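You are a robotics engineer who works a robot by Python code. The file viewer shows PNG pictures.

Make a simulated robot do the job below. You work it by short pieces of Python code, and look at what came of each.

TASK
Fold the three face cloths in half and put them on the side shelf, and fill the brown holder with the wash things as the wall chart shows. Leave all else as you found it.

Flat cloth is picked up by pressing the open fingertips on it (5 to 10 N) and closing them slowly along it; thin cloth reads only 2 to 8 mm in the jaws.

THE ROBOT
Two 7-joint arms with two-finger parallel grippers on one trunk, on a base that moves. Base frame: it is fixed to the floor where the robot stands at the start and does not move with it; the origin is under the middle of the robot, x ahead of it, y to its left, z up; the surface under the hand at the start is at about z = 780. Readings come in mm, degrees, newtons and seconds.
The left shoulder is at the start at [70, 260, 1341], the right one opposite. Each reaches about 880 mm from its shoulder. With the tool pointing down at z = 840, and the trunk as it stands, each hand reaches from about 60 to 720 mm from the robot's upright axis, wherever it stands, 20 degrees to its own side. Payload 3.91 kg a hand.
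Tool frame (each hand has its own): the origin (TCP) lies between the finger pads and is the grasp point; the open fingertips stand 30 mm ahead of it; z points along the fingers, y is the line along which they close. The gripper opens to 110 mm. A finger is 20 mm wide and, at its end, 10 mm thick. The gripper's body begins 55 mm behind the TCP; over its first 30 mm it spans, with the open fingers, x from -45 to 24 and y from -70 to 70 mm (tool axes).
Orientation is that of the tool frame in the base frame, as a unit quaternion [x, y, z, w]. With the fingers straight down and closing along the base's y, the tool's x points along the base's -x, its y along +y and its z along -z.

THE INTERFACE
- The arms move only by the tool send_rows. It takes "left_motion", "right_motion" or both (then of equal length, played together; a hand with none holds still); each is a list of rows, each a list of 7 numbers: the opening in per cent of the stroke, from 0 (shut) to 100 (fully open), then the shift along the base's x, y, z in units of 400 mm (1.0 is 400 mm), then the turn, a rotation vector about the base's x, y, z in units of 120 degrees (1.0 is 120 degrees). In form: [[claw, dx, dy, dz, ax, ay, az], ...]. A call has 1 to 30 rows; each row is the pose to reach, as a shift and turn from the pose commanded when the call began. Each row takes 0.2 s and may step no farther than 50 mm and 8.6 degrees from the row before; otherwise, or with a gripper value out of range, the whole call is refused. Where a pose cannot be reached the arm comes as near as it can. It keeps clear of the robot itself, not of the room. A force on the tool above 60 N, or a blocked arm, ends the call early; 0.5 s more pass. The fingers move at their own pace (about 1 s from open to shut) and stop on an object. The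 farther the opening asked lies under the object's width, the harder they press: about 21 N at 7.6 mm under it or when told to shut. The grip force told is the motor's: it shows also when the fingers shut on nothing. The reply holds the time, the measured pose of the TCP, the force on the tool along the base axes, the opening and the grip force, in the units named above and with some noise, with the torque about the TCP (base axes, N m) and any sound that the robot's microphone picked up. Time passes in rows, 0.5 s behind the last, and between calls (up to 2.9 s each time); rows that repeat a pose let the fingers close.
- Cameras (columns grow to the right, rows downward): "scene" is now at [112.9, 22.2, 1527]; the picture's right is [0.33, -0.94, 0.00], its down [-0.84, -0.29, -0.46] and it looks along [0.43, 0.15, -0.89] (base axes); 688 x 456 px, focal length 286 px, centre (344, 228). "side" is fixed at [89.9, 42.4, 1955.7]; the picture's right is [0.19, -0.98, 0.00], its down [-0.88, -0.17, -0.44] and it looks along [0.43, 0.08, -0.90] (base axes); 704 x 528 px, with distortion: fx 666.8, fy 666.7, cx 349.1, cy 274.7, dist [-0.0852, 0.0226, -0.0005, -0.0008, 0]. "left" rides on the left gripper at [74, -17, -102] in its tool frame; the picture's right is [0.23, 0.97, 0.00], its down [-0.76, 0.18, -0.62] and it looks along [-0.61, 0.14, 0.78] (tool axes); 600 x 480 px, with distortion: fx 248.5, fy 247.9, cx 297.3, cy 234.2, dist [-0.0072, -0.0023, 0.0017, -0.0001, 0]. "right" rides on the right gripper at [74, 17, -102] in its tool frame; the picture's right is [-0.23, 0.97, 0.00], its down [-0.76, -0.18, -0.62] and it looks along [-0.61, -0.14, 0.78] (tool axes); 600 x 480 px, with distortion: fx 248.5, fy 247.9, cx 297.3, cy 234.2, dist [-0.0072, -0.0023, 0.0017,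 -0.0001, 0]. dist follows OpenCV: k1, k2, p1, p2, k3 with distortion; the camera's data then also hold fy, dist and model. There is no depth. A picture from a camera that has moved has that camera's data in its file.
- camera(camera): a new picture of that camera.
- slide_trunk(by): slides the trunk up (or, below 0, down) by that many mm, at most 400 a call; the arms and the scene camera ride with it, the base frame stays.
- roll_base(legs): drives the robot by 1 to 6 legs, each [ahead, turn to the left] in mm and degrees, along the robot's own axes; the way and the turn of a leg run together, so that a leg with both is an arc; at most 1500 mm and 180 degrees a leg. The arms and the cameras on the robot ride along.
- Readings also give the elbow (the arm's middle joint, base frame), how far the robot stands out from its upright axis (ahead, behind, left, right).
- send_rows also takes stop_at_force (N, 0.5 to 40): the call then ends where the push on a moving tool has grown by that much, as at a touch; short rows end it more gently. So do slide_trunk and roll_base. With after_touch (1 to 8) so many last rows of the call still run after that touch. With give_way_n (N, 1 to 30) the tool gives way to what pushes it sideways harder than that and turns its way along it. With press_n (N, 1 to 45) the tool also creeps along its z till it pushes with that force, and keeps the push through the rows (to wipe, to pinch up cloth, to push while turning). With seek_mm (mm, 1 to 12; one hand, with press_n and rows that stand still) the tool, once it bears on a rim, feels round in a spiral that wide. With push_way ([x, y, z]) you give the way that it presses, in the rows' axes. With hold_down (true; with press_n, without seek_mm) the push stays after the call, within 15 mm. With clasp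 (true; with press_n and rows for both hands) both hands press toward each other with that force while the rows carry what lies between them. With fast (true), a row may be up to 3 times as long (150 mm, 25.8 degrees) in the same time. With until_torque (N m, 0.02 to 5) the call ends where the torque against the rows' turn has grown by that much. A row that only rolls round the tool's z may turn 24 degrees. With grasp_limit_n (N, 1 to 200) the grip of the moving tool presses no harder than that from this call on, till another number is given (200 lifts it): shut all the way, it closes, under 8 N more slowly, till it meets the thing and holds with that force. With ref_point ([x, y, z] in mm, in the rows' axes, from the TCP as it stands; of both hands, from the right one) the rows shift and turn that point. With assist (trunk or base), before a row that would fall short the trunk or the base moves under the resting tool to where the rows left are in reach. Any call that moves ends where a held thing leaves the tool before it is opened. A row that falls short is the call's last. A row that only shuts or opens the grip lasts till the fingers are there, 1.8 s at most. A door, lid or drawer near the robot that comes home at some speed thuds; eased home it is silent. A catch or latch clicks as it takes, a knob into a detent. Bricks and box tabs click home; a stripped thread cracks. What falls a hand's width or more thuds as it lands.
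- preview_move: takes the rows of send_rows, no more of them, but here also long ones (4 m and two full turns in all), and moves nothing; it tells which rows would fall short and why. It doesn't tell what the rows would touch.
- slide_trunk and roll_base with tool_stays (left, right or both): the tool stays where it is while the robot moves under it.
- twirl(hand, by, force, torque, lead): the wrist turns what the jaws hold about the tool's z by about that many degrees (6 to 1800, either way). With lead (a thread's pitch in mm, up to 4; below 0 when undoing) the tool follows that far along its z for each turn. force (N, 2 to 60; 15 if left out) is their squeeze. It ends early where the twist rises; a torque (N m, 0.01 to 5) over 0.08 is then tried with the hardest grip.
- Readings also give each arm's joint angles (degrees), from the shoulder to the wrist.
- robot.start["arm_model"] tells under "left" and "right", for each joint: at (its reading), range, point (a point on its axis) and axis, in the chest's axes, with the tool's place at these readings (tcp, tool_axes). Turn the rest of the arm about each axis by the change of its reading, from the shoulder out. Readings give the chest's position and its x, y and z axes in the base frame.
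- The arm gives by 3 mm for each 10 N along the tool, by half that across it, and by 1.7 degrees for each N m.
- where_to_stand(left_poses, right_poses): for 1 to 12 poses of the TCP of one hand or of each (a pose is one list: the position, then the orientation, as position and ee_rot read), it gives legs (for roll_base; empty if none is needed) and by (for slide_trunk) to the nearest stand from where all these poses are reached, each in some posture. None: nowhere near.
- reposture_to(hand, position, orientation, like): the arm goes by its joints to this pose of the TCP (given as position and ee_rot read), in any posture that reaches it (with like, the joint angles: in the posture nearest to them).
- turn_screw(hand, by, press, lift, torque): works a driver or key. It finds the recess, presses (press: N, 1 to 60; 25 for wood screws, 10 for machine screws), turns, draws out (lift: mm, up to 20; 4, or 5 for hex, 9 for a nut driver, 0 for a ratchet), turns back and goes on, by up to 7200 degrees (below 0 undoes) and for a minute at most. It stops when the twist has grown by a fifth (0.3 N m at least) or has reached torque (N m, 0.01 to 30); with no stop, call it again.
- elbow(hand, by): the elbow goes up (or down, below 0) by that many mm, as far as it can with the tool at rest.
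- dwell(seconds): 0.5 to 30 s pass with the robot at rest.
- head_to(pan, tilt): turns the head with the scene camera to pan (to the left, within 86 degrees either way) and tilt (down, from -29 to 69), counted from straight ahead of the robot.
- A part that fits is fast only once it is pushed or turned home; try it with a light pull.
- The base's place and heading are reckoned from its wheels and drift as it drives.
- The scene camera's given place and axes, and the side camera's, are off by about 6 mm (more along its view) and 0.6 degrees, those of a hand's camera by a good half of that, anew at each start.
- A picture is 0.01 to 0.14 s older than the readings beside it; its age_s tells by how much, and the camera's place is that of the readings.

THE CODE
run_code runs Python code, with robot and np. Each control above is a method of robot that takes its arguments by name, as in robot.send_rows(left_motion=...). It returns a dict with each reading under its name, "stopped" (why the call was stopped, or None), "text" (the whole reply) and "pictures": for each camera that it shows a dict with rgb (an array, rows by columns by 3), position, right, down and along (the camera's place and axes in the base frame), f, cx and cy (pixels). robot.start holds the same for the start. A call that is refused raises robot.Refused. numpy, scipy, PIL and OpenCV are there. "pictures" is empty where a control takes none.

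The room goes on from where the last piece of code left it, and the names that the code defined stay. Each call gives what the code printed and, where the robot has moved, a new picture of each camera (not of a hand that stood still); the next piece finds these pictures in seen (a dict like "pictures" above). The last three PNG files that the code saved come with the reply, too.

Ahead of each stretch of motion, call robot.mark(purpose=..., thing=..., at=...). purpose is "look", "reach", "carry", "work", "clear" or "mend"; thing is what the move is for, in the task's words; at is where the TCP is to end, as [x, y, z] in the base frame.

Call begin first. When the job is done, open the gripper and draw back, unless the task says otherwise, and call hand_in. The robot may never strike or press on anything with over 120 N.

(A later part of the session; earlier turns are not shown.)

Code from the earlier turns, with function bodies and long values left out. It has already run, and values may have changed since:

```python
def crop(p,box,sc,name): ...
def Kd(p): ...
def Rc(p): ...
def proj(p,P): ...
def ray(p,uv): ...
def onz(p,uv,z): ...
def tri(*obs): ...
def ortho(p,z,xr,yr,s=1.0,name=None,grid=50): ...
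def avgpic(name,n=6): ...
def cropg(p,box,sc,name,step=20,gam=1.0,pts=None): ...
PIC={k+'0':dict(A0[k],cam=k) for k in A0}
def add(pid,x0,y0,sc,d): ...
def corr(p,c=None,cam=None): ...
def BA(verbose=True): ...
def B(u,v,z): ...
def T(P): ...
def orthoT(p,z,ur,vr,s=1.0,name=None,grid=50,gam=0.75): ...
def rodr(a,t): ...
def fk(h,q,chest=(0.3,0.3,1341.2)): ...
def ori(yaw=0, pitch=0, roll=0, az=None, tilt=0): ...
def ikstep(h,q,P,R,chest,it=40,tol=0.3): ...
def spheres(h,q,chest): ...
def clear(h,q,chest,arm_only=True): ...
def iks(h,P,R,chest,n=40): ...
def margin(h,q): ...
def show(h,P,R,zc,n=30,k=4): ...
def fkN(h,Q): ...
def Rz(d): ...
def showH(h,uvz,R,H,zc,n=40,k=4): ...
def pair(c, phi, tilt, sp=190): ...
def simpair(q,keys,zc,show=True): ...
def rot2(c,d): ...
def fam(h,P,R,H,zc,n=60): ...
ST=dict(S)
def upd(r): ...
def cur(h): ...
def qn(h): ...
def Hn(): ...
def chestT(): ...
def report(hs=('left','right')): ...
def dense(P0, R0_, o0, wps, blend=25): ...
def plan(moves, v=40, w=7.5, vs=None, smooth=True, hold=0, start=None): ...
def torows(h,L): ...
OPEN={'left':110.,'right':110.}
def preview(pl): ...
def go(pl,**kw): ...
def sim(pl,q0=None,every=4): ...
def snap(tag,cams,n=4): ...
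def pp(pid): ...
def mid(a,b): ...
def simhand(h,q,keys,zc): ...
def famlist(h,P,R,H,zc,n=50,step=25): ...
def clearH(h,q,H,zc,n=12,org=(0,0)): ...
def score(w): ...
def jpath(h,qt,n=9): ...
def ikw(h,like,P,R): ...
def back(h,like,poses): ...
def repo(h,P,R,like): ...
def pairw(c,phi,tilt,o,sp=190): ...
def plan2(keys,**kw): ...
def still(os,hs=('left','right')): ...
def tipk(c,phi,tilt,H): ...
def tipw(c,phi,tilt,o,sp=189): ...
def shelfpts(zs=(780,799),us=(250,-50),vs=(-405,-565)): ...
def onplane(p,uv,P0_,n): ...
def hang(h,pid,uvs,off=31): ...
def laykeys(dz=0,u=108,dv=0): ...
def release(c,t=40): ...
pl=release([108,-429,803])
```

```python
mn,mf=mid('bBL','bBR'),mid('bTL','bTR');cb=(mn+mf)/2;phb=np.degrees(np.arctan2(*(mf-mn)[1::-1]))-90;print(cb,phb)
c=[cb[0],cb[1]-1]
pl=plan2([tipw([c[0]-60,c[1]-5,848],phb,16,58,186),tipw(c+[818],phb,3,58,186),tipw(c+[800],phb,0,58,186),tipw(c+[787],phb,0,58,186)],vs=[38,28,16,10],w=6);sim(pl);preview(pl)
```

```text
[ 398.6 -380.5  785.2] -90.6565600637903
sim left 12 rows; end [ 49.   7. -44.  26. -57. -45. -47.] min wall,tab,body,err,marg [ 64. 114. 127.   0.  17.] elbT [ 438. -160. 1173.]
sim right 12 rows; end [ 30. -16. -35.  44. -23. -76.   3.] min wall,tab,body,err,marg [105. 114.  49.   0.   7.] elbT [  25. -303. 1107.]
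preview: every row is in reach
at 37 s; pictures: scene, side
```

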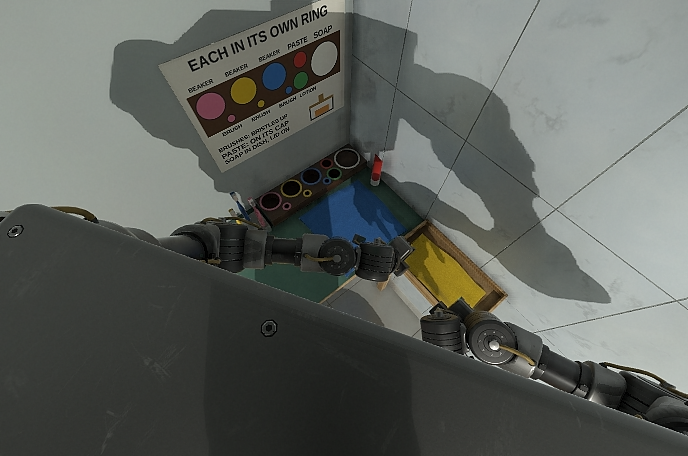

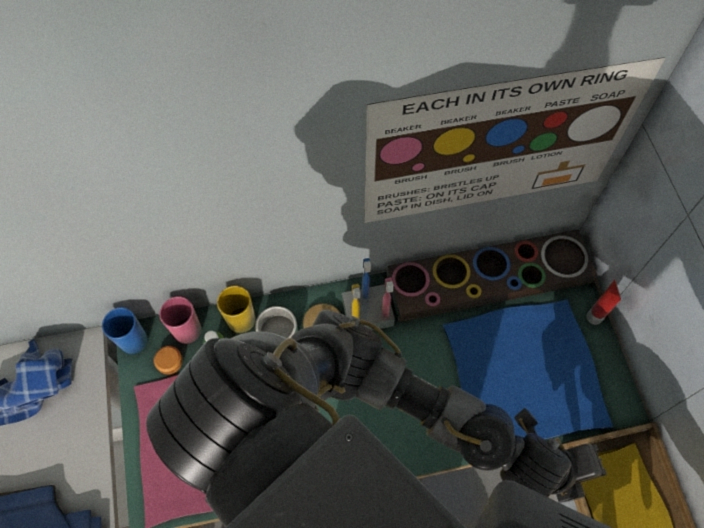

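```python
def pinch():
    r=upd(robot.send_rows(**still([58]*4+[50,42,34,26,18,0,0]),press_n=6.5))
    if r['stopped']:
        print(r['stopped']);o=min(ST['left_opening'],ST['right_opening'])
        if 'left the tool' in r['stopped']:
            r=upd(robot.send_rows(**still([o]+[x for x in(34,26,18) if x<o-4]+[0,0]),press_n=6))
    OPEN.update(left=0,right=0)
robot.mark(purpose='reach',thing='blue face cloth',at=list(pl['right'][-1][0]))
r=go(pl);report()
if not r['stopped']:
    robot.mark(purpose='work',thing='blue face cloth',at=list(cur('right')[0]))
    pinch();report()
```

```text
{"left joints allow a turn about the tool's z of": [200.0, -360.0], "right joints allow a turn about the tool's z of": [0.0, -60.0]}
stopped None base [0.1, -0.2, -35.1] chest [0.5, -0.0, 1406.2] out [650.0, 280.0, 360.0, 330.0]
left T [ 491.3 -382.7  817.3] z [-0.004 -0.001 -1.   ] x [ 1.    -0.014 -0.004] open 58.7 gf 0.0 F [-0.1  0.   0.1] 
    q [ 49.   7. -46.  25. -57. -44. -46.] elbT [ 440. -159. 1175.]
right T [ 305.9 -380.3  817.1] z [-0.008  0.002 -1.   ] x [-1.     0.011  0.008] open 56.4 gf 0.1 F [-0.2 -0.  -0.2] 
    q [ 41. -15. -49.  31. -49. -61.  35.] elbT [  54. -343. 1147.]
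stopped in row 7 (left hand): the held thing left the tool; the commanded pose is now the measured one
stopped None base [0.1, -0.2, -35.1] chest [-1.1, 0.6, 1406.2] out [650.0, 280.0, 360.0, 330.0]
left T [ 490.9 -383.5  813.8] z [-0.001 -0.004 -1.   ] x [ 1.    -0.016 -0.001] open 5.2 gf 14.5 F [-0.5  1.5  6.1] 
    q [ 49.   6. -46.  23. -55. -43. -48.] elbT [ 436. -164. 1176.]
right T [ 307.6 -380.7  814.3] z [ 0.  0. -1.] x [-1.     0.007  0.   ] open 5.0 gf 14.0 F [0.1 1.7 5. ] 
    q [ 41. -16. -50.  29. -47. -60.  33.] elbT [  58. -341. 1150.]
at 46 s; pictures: scene, right, left, side
```

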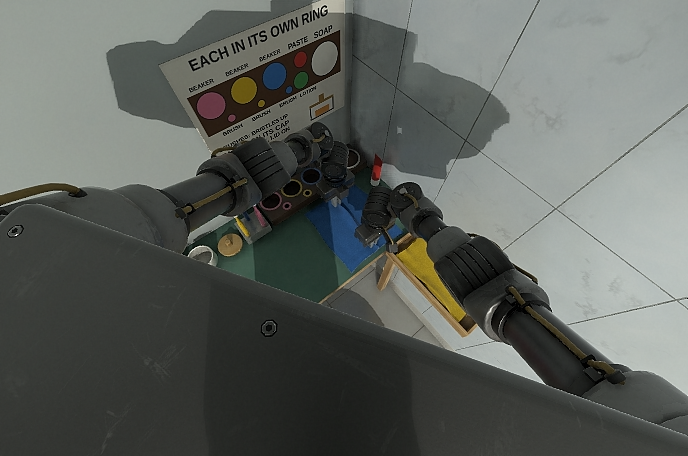

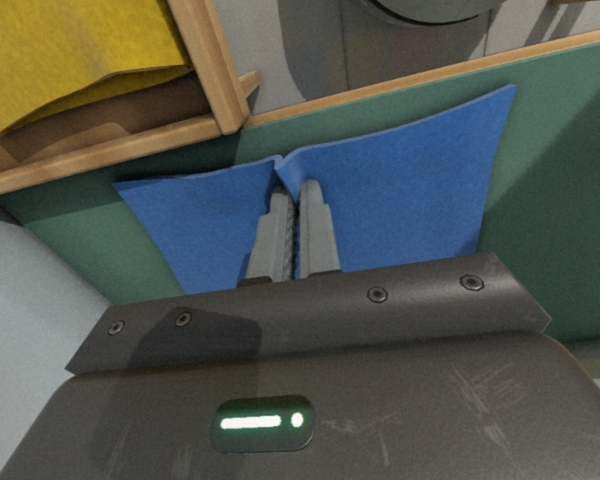

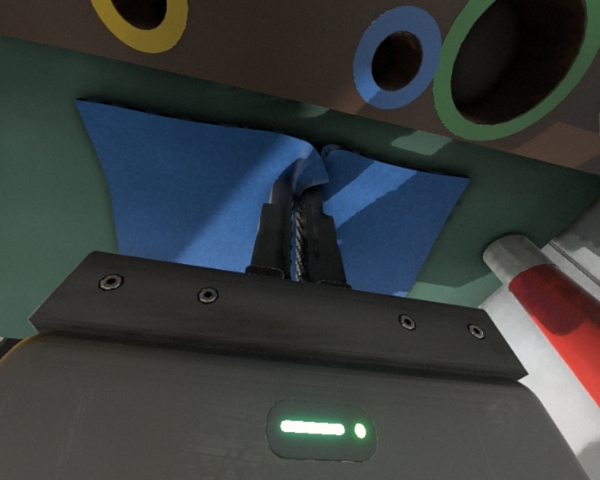

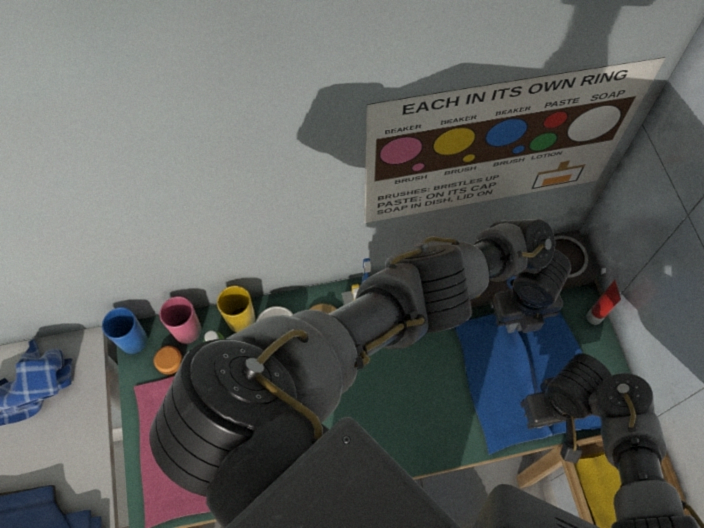

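```python
snap('6',['right','left'])
def halves(h,pid,uvs):
    P,R=cur(h);print(h,[ (round((onz(corr(PIC[pid]),uv,784.5)-P)@R[:,1],1), round((onz(corr(PIC[pid]),uv,784.5)-P)@R[:,0],1)) for uv in uvs])
halves('left','left6',[(77,99),(469,177)]);halves('right','right6',[(113,183),(516,86)])
def laykeys(dz=0,u=108,sp=184,vend=-434):
    K=[((u,-545,920+dz),35),((u,-545,888+dz),35),((u,-527,877+dz),35),((u,-497,859+dz),36),((u,-468,833+dz),37),((u,-446,810+dz),39),((u,vend,803+dz),40)]
    return [tipw(list(c),-90,t,0,sp) for c,t in K]
c=[399,-382]
keys=[tipw(c+[800],phb,2,0,183.5),tipw([395,-384,880],phb,22,0,183.5),tipw([370,-395,920],-90,30,0,183.5),tipw([200,-490,928],-90,35,0,183.5)]+laykeys(8,sp=183.5)
pl=plan2(keys,vs=[10,16,20,32,22,12,12,14,14,12,8],w=5);sim(pl);preview(pl)
cropg(PIC['left6'],(230,110,400,270),5,'a.png',gam=0.5);
```

```text
left [(np.float64(-109.6), np.float64(26.9)), (np.float64(94.3), np.float64(33.6))]
right [(np.float64(-105.1), np.float64(33.0)), (np.float64(110.1), np.float64(36.3))]
sim left 36 rows; end [ 30.   9. -86.  80.   4. -50. -34.] min wall,tab,body,err,marg [59. 99. 94.  0. 19.] elbT [ 387.  -68. 1081.]
sim right 36 rows; end [ 26.  23. -78.  96. -78. -98.  95.] min wall,tab,body,err,marg [45. 99. 52.  0.  2.] elbT [-199. -399. 1085.]
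preview: every row is in reach
at 46 s; pictures: scene, side, a.png
```

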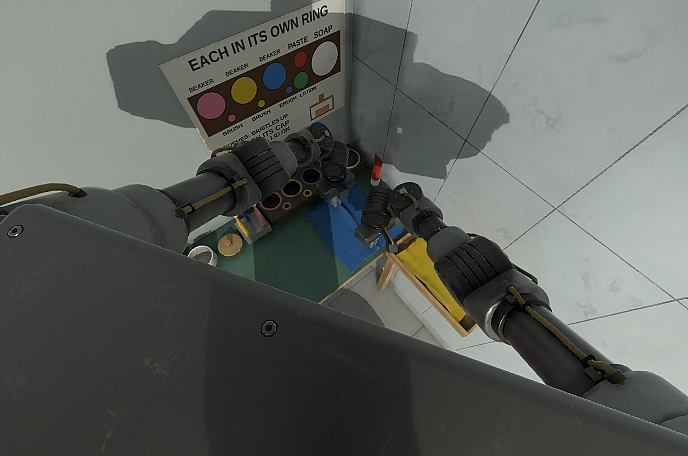

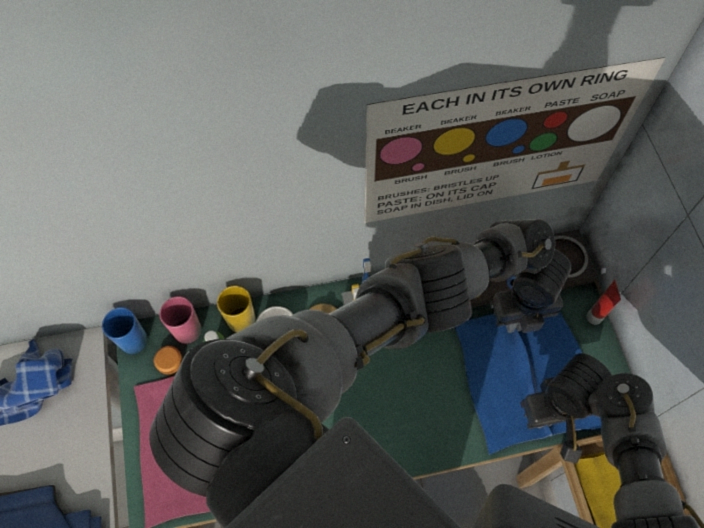

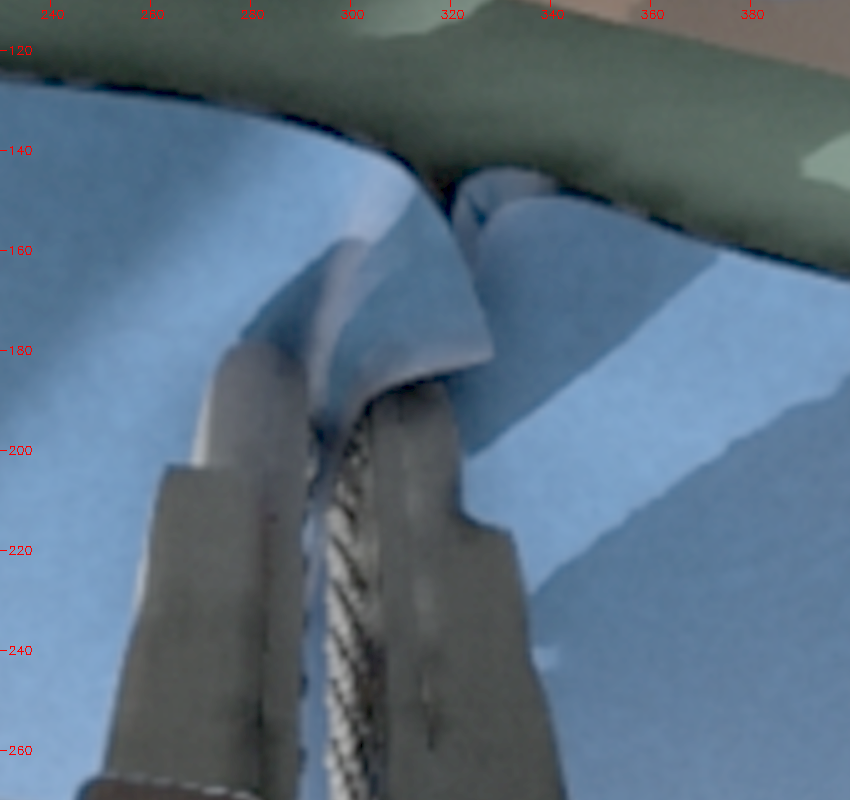

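```python
for via,t1,t2 in (([200,-490,928],22,30),([150,-440,928],22,30),([250,-500,928],10,20),([150,-420,928],30,38),([200,-420,928],8,15)):
    keys=[tipw(c+[800],phb,2,0,183.5),tipw([395,-384,880],phb,t1,0,183.5),tipw([370,-395,920],-90,t2,0,183.5),tipw(via,-90,35,0,183.5)]+laykeys(8,sp=183.5)
    pl=plan2(keys,vs=[10,16,20,32,22,12,12,14,14,12,8],w=5);print(via,t1,t2);sim({'right':pl['right'][:21]});sim({'right':pl['right']})
```

```text
[200, -490, 928] 22 30
sim right 21 rows; end [  8.  15. -14. 111. -78. -99.  34.] min wall,tab,body,err,marg [ 56. 115.  52.   0.   2.] elbT [-216. -317. 1047.]
sim right 36 rows; end [ 26.  23. -78.  96. -78. -98.  95.] min wall,tab,body,err,marg [45. 99. 52.  0.  2.] elbT [-199. -399. 1085.]
[150, -440, 928] 22 30
sim right 21 rows; end [  8.  20. -24. 115. -58. -99.  25.] min wall,tab,body,err,marg [ 81. 115.  50.   0.   1.] elbT [-244. -325. 1054.]
sim right 37 rows; end [ 30.  26. -88. 100. -54. -96.  80.] min wall,tab,body,err,marg [56. 99. 50.  0.  1.] elbT [-208. -423. 1102.]
[250, -500, 928] 10 20
sim right 21 rows; end [   8.   12.  -11.  111.  -83. -101.   35.] min wall,tab,body,err,marg [ 55. 116.  43.   0.   1.] elbT [-201. -308. 1043.]
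sim right 36 rows; end [ 25.  23. -77.  96. -81. -99.  97.] min wall,tab,body,err,marg [45. 99. 43.  0.  1.] elbT [-198. -395. 1082.]
[150, -420, 928] 30 38
sim right 21 rows; end [   9.   25.  -36.  118.  -41. -101.   21.] min wall,tab,body,err,marg [103. 116.  60.   0.   1.] elbT [-261. -343. 1064.]
sim right 38 rows; end [ 33.  28. -95. 101. -38. -95.  69.] min wall,tab,body,err,marg [67. 99. 60.  0.  1.] elbT [-211. -436. 1112.]
[200, -420, 928] 8 15
sim right 21 rows; end [   8.   20.  -25.  115.  -57. -100.   25.] min wall,tab,body,err,marg [ 81. 116.  40.   0.   1.] elbT [-240. -328. 1054.]
sim right 37 rows; end [ 30.  27. -89. 100. -53. -96.  79.] min wall,tab,body,err,marg [57. 99. 40.  0.  1.] elbT [-208. -424. 1102.]
at 46 s; pictures: none, as the robot has not moved
```

```python
sp=183.5
keys=[tipw(c+[800],phb,3,0,sp),tipw([395,-384,880],phb,28,0,sp),tipw([370,-392,922],-90,36,0,sp),tipw([160,-425,932],-90,35,0,sp),tipw([108,-545,928],-90,35,0,sp)]
pl=plan2(keys,vs=[10,16,20,32,24],w=5);preview(pl)
robot.mark(purpose='carry',thing='blue face cloth',at=list(pl['right'][-1][0]))
go(pl);report()
pl=plan2(laykeys(8,sp=sp)[1:],vs=[12,12,14,14,12,8],w=5);sim(pl)
```

```text
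preview: right hand would fall short: row 15 (row 15: the arm would meet the robot's body; short by 17.0 mm and 0.0 degrees; another posture of the arm reaches the last pose; with assist the robot looks for a place from which the rows are in reach)
{'right hand out of reach, approached as far as the arm can': "row 15 (row 15: the arm would meet the robot's body; short by 17.0 mm and 0.0 degrees)", "left joints allow a turn about the tool's z of": [220.0, -130.0], "right joints allow a turn about the tool's z of": [150.0, 0.0]}
stopped None base [0.1, -0.2, -35.1] chest [1.2, 0.5, 1406.1] out [530.0, 280.0, 420.0, 350.0]
left T [ 307.5 -399.4  950.8] z [ 0.004 -0.577 -0.817] x [1.    0.001 0.005] open 4.8 gf 13.0 F [-0.1 -0.3  0.4] 
    q [ 25.  16. -46. 101. -46. -64. -23.] elbT [ 424.  -23. 1081.]
right T [ 139.8 -398.1  950.1] z [-0.006 -0.573 -0.82 ] x [-1.    -0.001  0.007] open 4.6 gf 13.6 F [ 0.4  0.2 -0.7] 
    q [  14.    6.  -45.  108.  -55. -115.   38.] elbT [-138. -303. 1044.]
sim left 28 rows; end [ 30.   9. -85.  80.   4. -50. -36.] min wall,tab,body,err,marg [ 89. 100.  91.   0.  20.] elbT [ 384.  -65. 1079.]
sim right 28 rows; end [ 30.  27. -89. 100. -53. -96.  79.] min wall,tab,body,err,marg [58. 99. 96.  0.  1.] elbT [-209. -424. 1103.]
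at 50 s; pictures: scene, right, left, side
```

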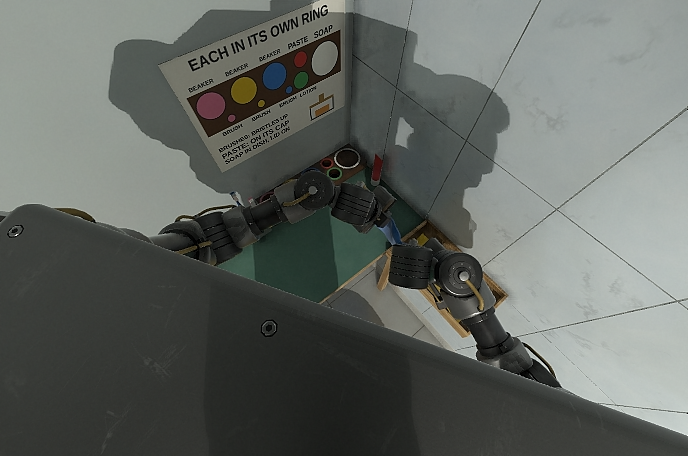

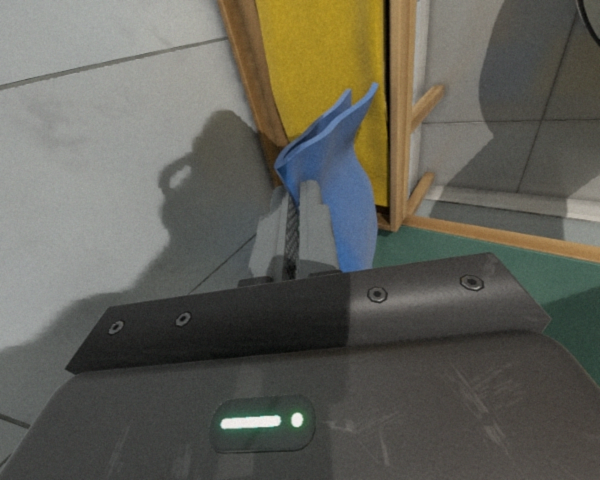

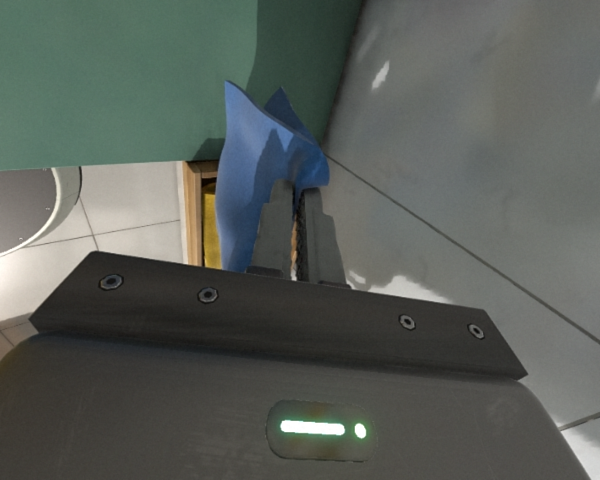

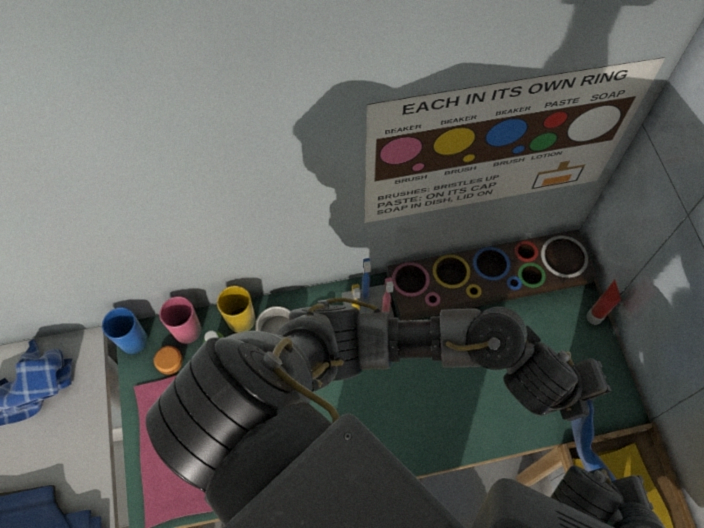

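```python
def okpl(pl):
    r=robot.preview_move(**{h+'_motion':torows(h,L[:30]) for h,L in pl.items()});ok='every row is in reach' in r['text']
    if not ok: print('PREVIEW:',r['text'])
    return ok
for keys,vs in (([tipw([200,-470,928],-90,35,0,sp),tipw([108,-545,928],-90,35,0,sp)],[22,24]),([tipw([108,-545,928],-90,35,0,sp)],[24])):
    pl=plan2(keys+laykeys(8,sp=sp)[1:],vs=vs+[12,12,14,14,12,8],w=5);sim(pl);print(okpl(pl))
```

```text
sim left 24 rows; end [ 30.   9. -86.  80.   4. -50. -34.] min wall,tab,body,err,marg [ 84. 100.  93.   0.  20.] elbT [ 386.  -68. 1081.]
sim right 24 rows; end [ 31.  27. -89. 100. -52. -96.  78.] min wall,tab,body,err,marg [57. 99. 97.  0.  1.] elbT [-210. -426. 1104.]
True
sim left 23 rows; end [ 30.   9. -86.  80.   4. -50. -34.] min wall,tab,body,err,marg [ 84. 100.  93.   0.  20.] elbT [ 386.  -68. 1081.]
sim right 23 rows; end [ 31.  27. -89. 100. -51. -96.  78.] min wall,tab,body,err,marg [58. 99. 98.  0.  1.] elbT [-210. -426. 1104.]
True
at 52 s; pictures: scene, side
```

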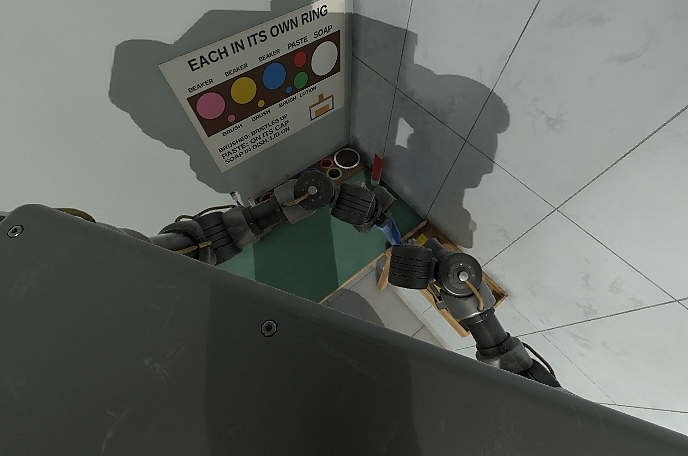

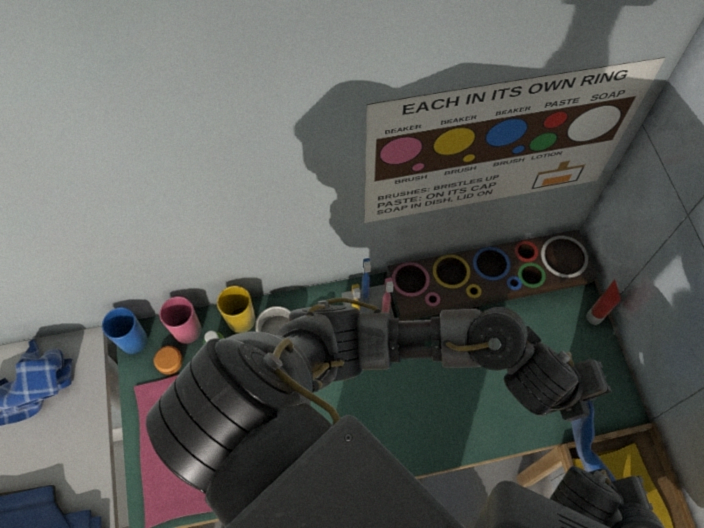

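```python
pl=plan2([tipw([190,-475,928],-90,35,0,169),tipw([125,-530,928],-90,35,0,170)],vs=[22,24],w=5)
if okpl(pl): go(pl)
report();print(np.linalg.norm(cur('left')[0]-cur('right')[0]))
```

```text
{"left joints allow a turn about the tool's z of": [240.0, -60.0], "right joints allow a turn about the tool's z of": [180.0, -30.0]}
stopped None base [0.1, -0.2, -35.1] chest [0.5, 0.1, 1406.5] out [570.0, 280.0, 330.0, 450.0]
left T [ 209.9 -513.3  952.9] z [-0.002 -0.57  -0.821] x [ 1.     0.    -0.002] open 4.8 gf 14.2 F [-0.2  0.1  0.6] 
    q [ 37.  -1. -58.  77. -31. -63. -28.] elbT [ 356. -140. 1113.]
right T [  39.7 -512.2  953. ] z [ 0.    -0.578 -0.816] x [-1.     0.001 -0.   ] open 4.6 gf 13.7 F [ 0.2  0.3 -0.5] 
    q [  10.   20.  -27.  114.  -56. -100.   26.] elbT [-233. -337. 1057.]
170.16259871076252
at 54 s; pictures: scene, right, left, side
```

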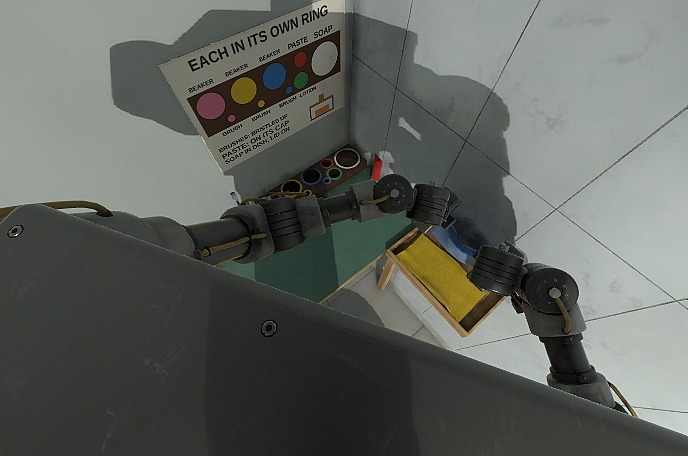

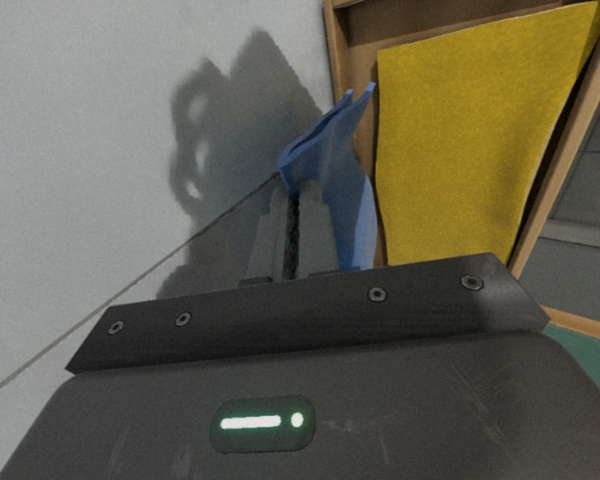

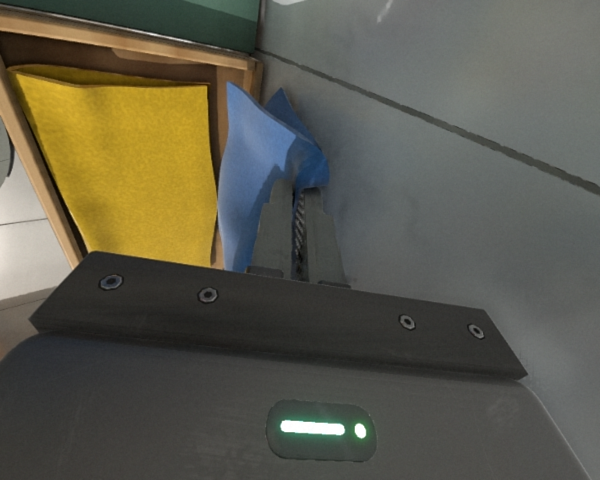

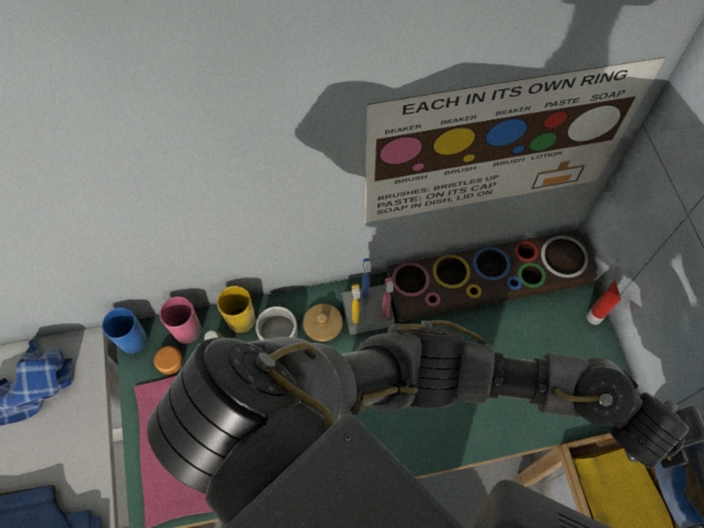

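```python
sp=184.5
K=[((108,-541,920),35),((108,-541,895),35),((108,-524,885),35),((108,-495,867),36),((108,-467,841),37),((108,-446,820),39),((108,-432,812),40)]
pl=plan2([tipw(list(c_),-90,t,0,sp) for c_,t in K],vs=[10,12,12,14,14,12,8],w=5);sim(pl)
robot.mark(purpose='carry',thing='blue face cloth',at=list(pl['right'][-1][0]))
if okpl(pl): go(pl)
report()
snap('5',['right','left','scene'])
cropg(PIC['right5'],(180,90,380,270),5,'a.png',gam=0.55);
cropg(PIC['left5'],(230,90,430,270),5,'b.png',gam=0.5);
```

```text
sim left 18 rows; end [ 31.  10. -86.  80.   4. -50. -34.] min wall,tab,body,err,marg [ 88. 101.  94.   0.  20.] elbT [ 389.  -67. 1082.]
sim right 18 rows; end [ 30.  27. -88. 100. -53. -96.  79.] min wall,tab,body,err,marg [ 60. 100. 136.   0.  16.] elbT [-210. -422. 1102.]
{"left joints allow a turn about the tool's z of": [220.0, -120.0], "right joints allow a turn about the tool's z of": [170.0, -270.0]}
stopped None base [0.1, -0.2, -35.1] chest [0.2, -0.4, 1406.5] out [480.0, 280.0, 360.0, 470.0]
left T [ 200.6 -411.9  835.2] z [-0.001 -0.644 -0.765] x [ 1.     0.002 -0.002] open 4.8 gf 13.8 F [-0.4 -0.   0.8] 
    q [ 30.  10. -86.  81.   4. -50. -34.] elbT [ 391.  -64. 1082.]
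right T [  15.5 -413.4  834.8] z [ 0.    -0.639 -0.769] x [-1.     0.003 -0.003] open 4.6 gf 13.3 F [ 0.7  0.2 -0.6] 
    q [ 30.  27. -89. 101. -51. -96.  78.] elbT [-209. -426. 1104.]
at 59 s; pictures: scene, right, left, side, a.png, b.png
```

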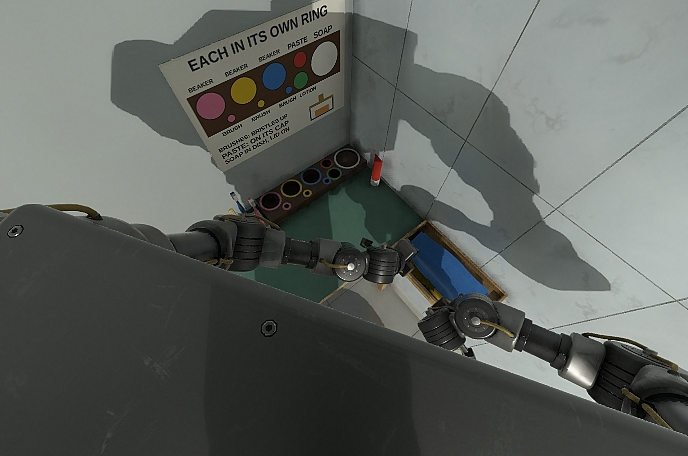

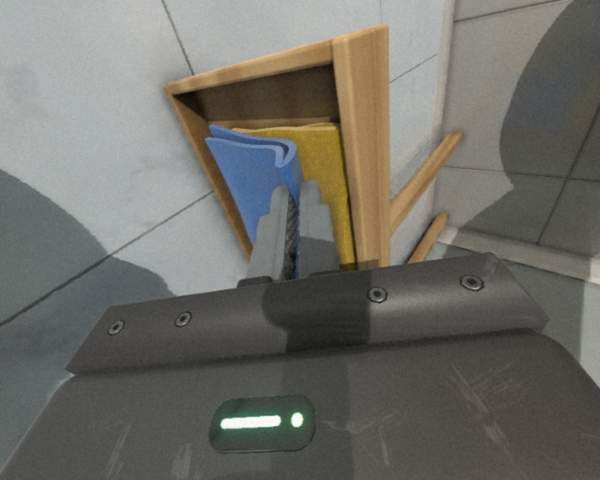

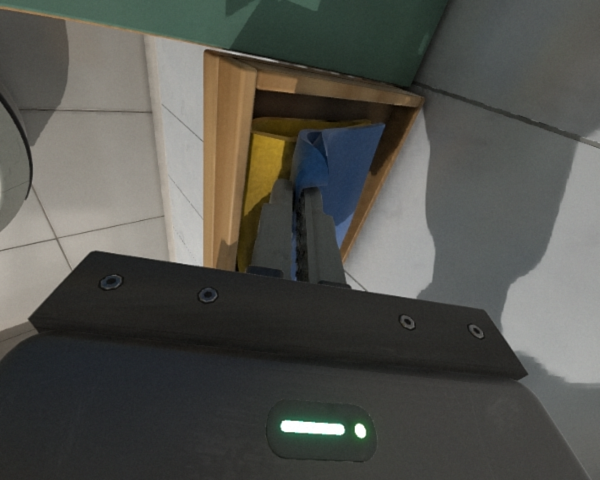

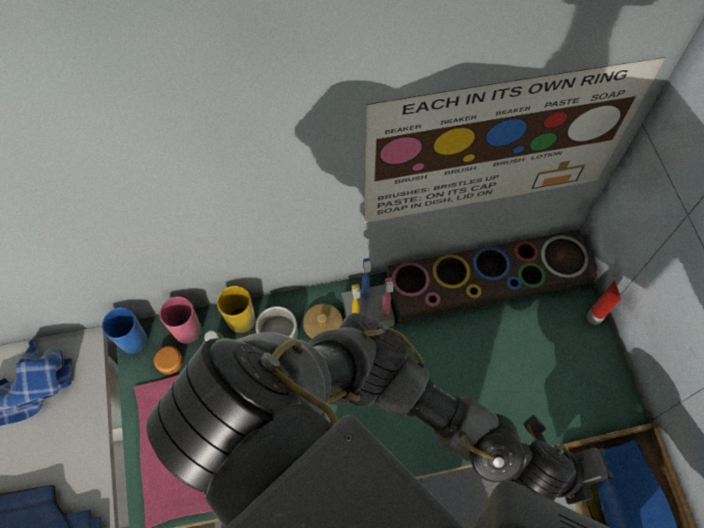

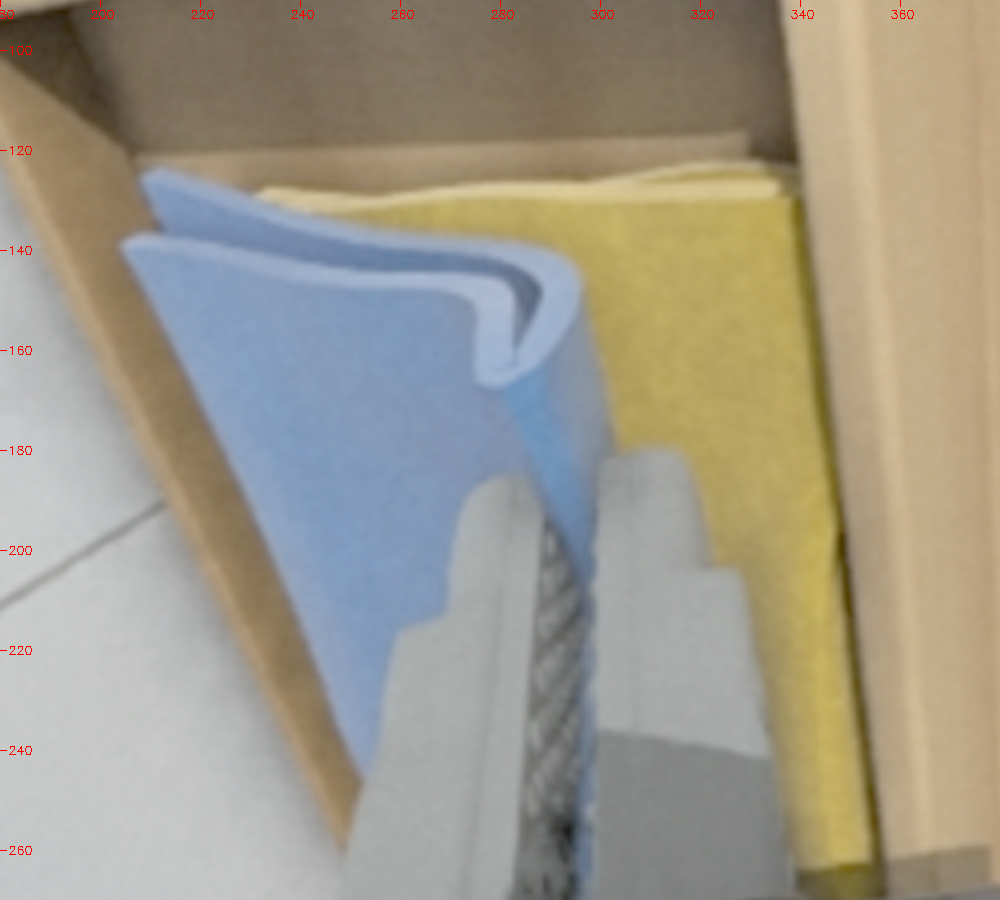

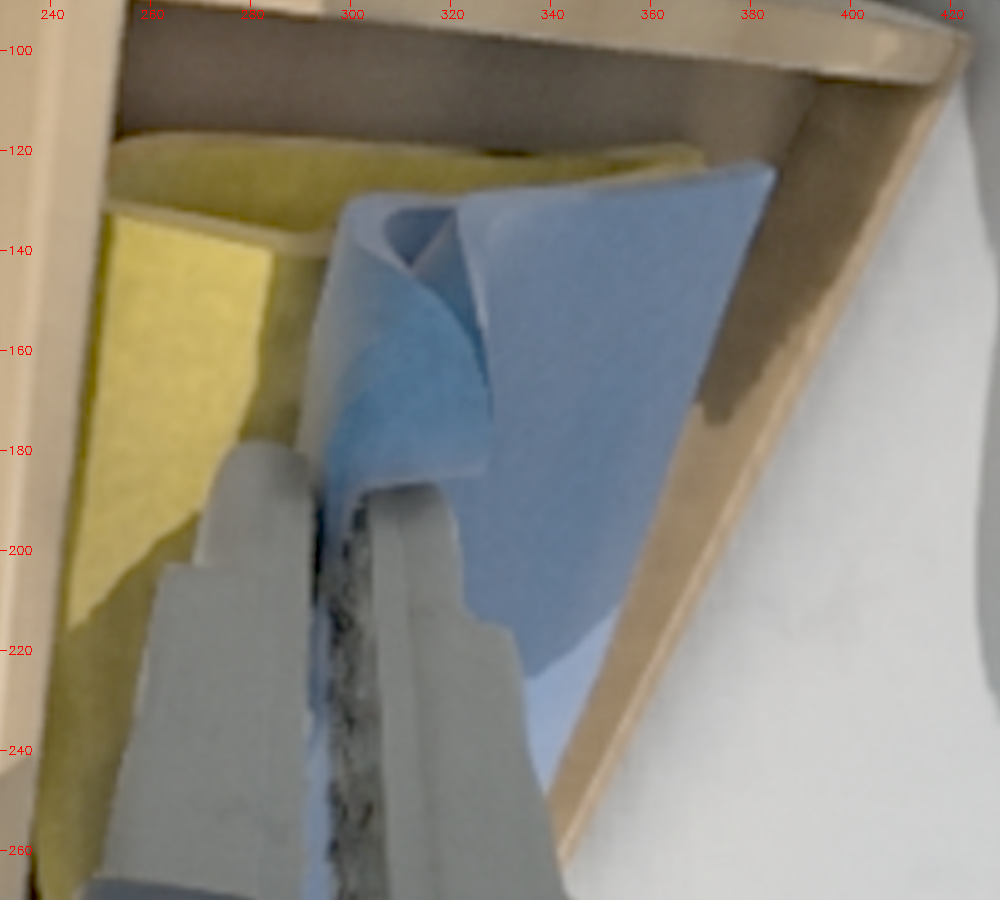

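```python
def release(c,t=40,sp=190,pre=None):
    c=np.array(c,float);a=np.radians(t);up=np.array([0,-np.cos(a),np.sin(a)]);bk=np.array([0,np.sin(a),np.cos(a)])
    p0=plan2([tipw(list(c),-90,t,0,sp)],v=7) if pre else {'left':[],'right':[]}
    st={h:p0[h][-1] for h in p0} if pre else None
    pl=plan2([tipw(list(c+6*up),-90,t,20,sp)],v=4,smooth=False,hold=1,start=st)
    p2=plan2([tipw(list(c+6*up+20*bk),-90,t,22,sp),tipw(list(c+14*up+45*bk),-90,t-2,40,sp)],vs=[10,18],start={h:pl[h][-1] for h in pl})
    return {h:p0[h]+pl[h]+p2[h] for h in pl}
pl=release([108,-421,814],sp=185.5,pre=True);sim(pl)
robot.mark(purpose='clear',thing='blue face cloth',at=list(pl['right'][-1][0]))
if okpl(pl): go(pl)
report()
snap('5',['right','left','scene'])
cropg(PIC['right5'],(180,60,420,270),4,'a.png',gam=0.55);
cropg(PIC['left5'],(200,60,440,270),4,'b.png',gam=0.5);
orthoT(corr(PIC['scene5']),792,(-100,300),(-620,-350),3,'c.png',gam=0.55);
```

```text
sim left 11 rows; end [ 30.  14. -83.  95.  -1. -61. -33.] min wall,tab,body,err,marg [179. 101. 113.   0.  33.] elbT [ 412.  -47. 1084.]
sim right 11 rows; end [  19.   28.  -73.  113.  -47. -105.   60.] min wall,tab,body,err,marg [ 79. 101. 109.   0.  10.] elbT [-251. -380. 1080.]
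{"left joints allow a turn about the tool's z of": [230.0, -130.0], "right joints allow a turn about the tool's z of": [120.0, -30.0]}
stopped None base [0.1, -0.2, -35.1] chest [0.3, -0.4, 1405.9] out [470.0, 280.0, 390.0, 480.0]
left T [ 201.1 -384.   881.3] z [ 0.003 -0.621 -0.784] x [1.    0.    0.004] open 39.9 gf 0.0 F [-0.1  0.2  0.7] 
    q [ 30.  14. -83.  95.   0. -61. -34.] elbT [ 414.  -45. 1083.]
right T [  14.9 -384.1  881.1] z [ 0.001 -0.619 -0.785] x [-1.    -0.001 -0.   ] open 40.3 gf 0.0 F [ 0.3  0.2 -0.6] 
    q [  18.   28.  -72.  113.  -48. -105.   61.] elbT [-249. -379. 1079.]
at 62 s; pictures: scene, right, left, side, a.png, b.png, c.png
```

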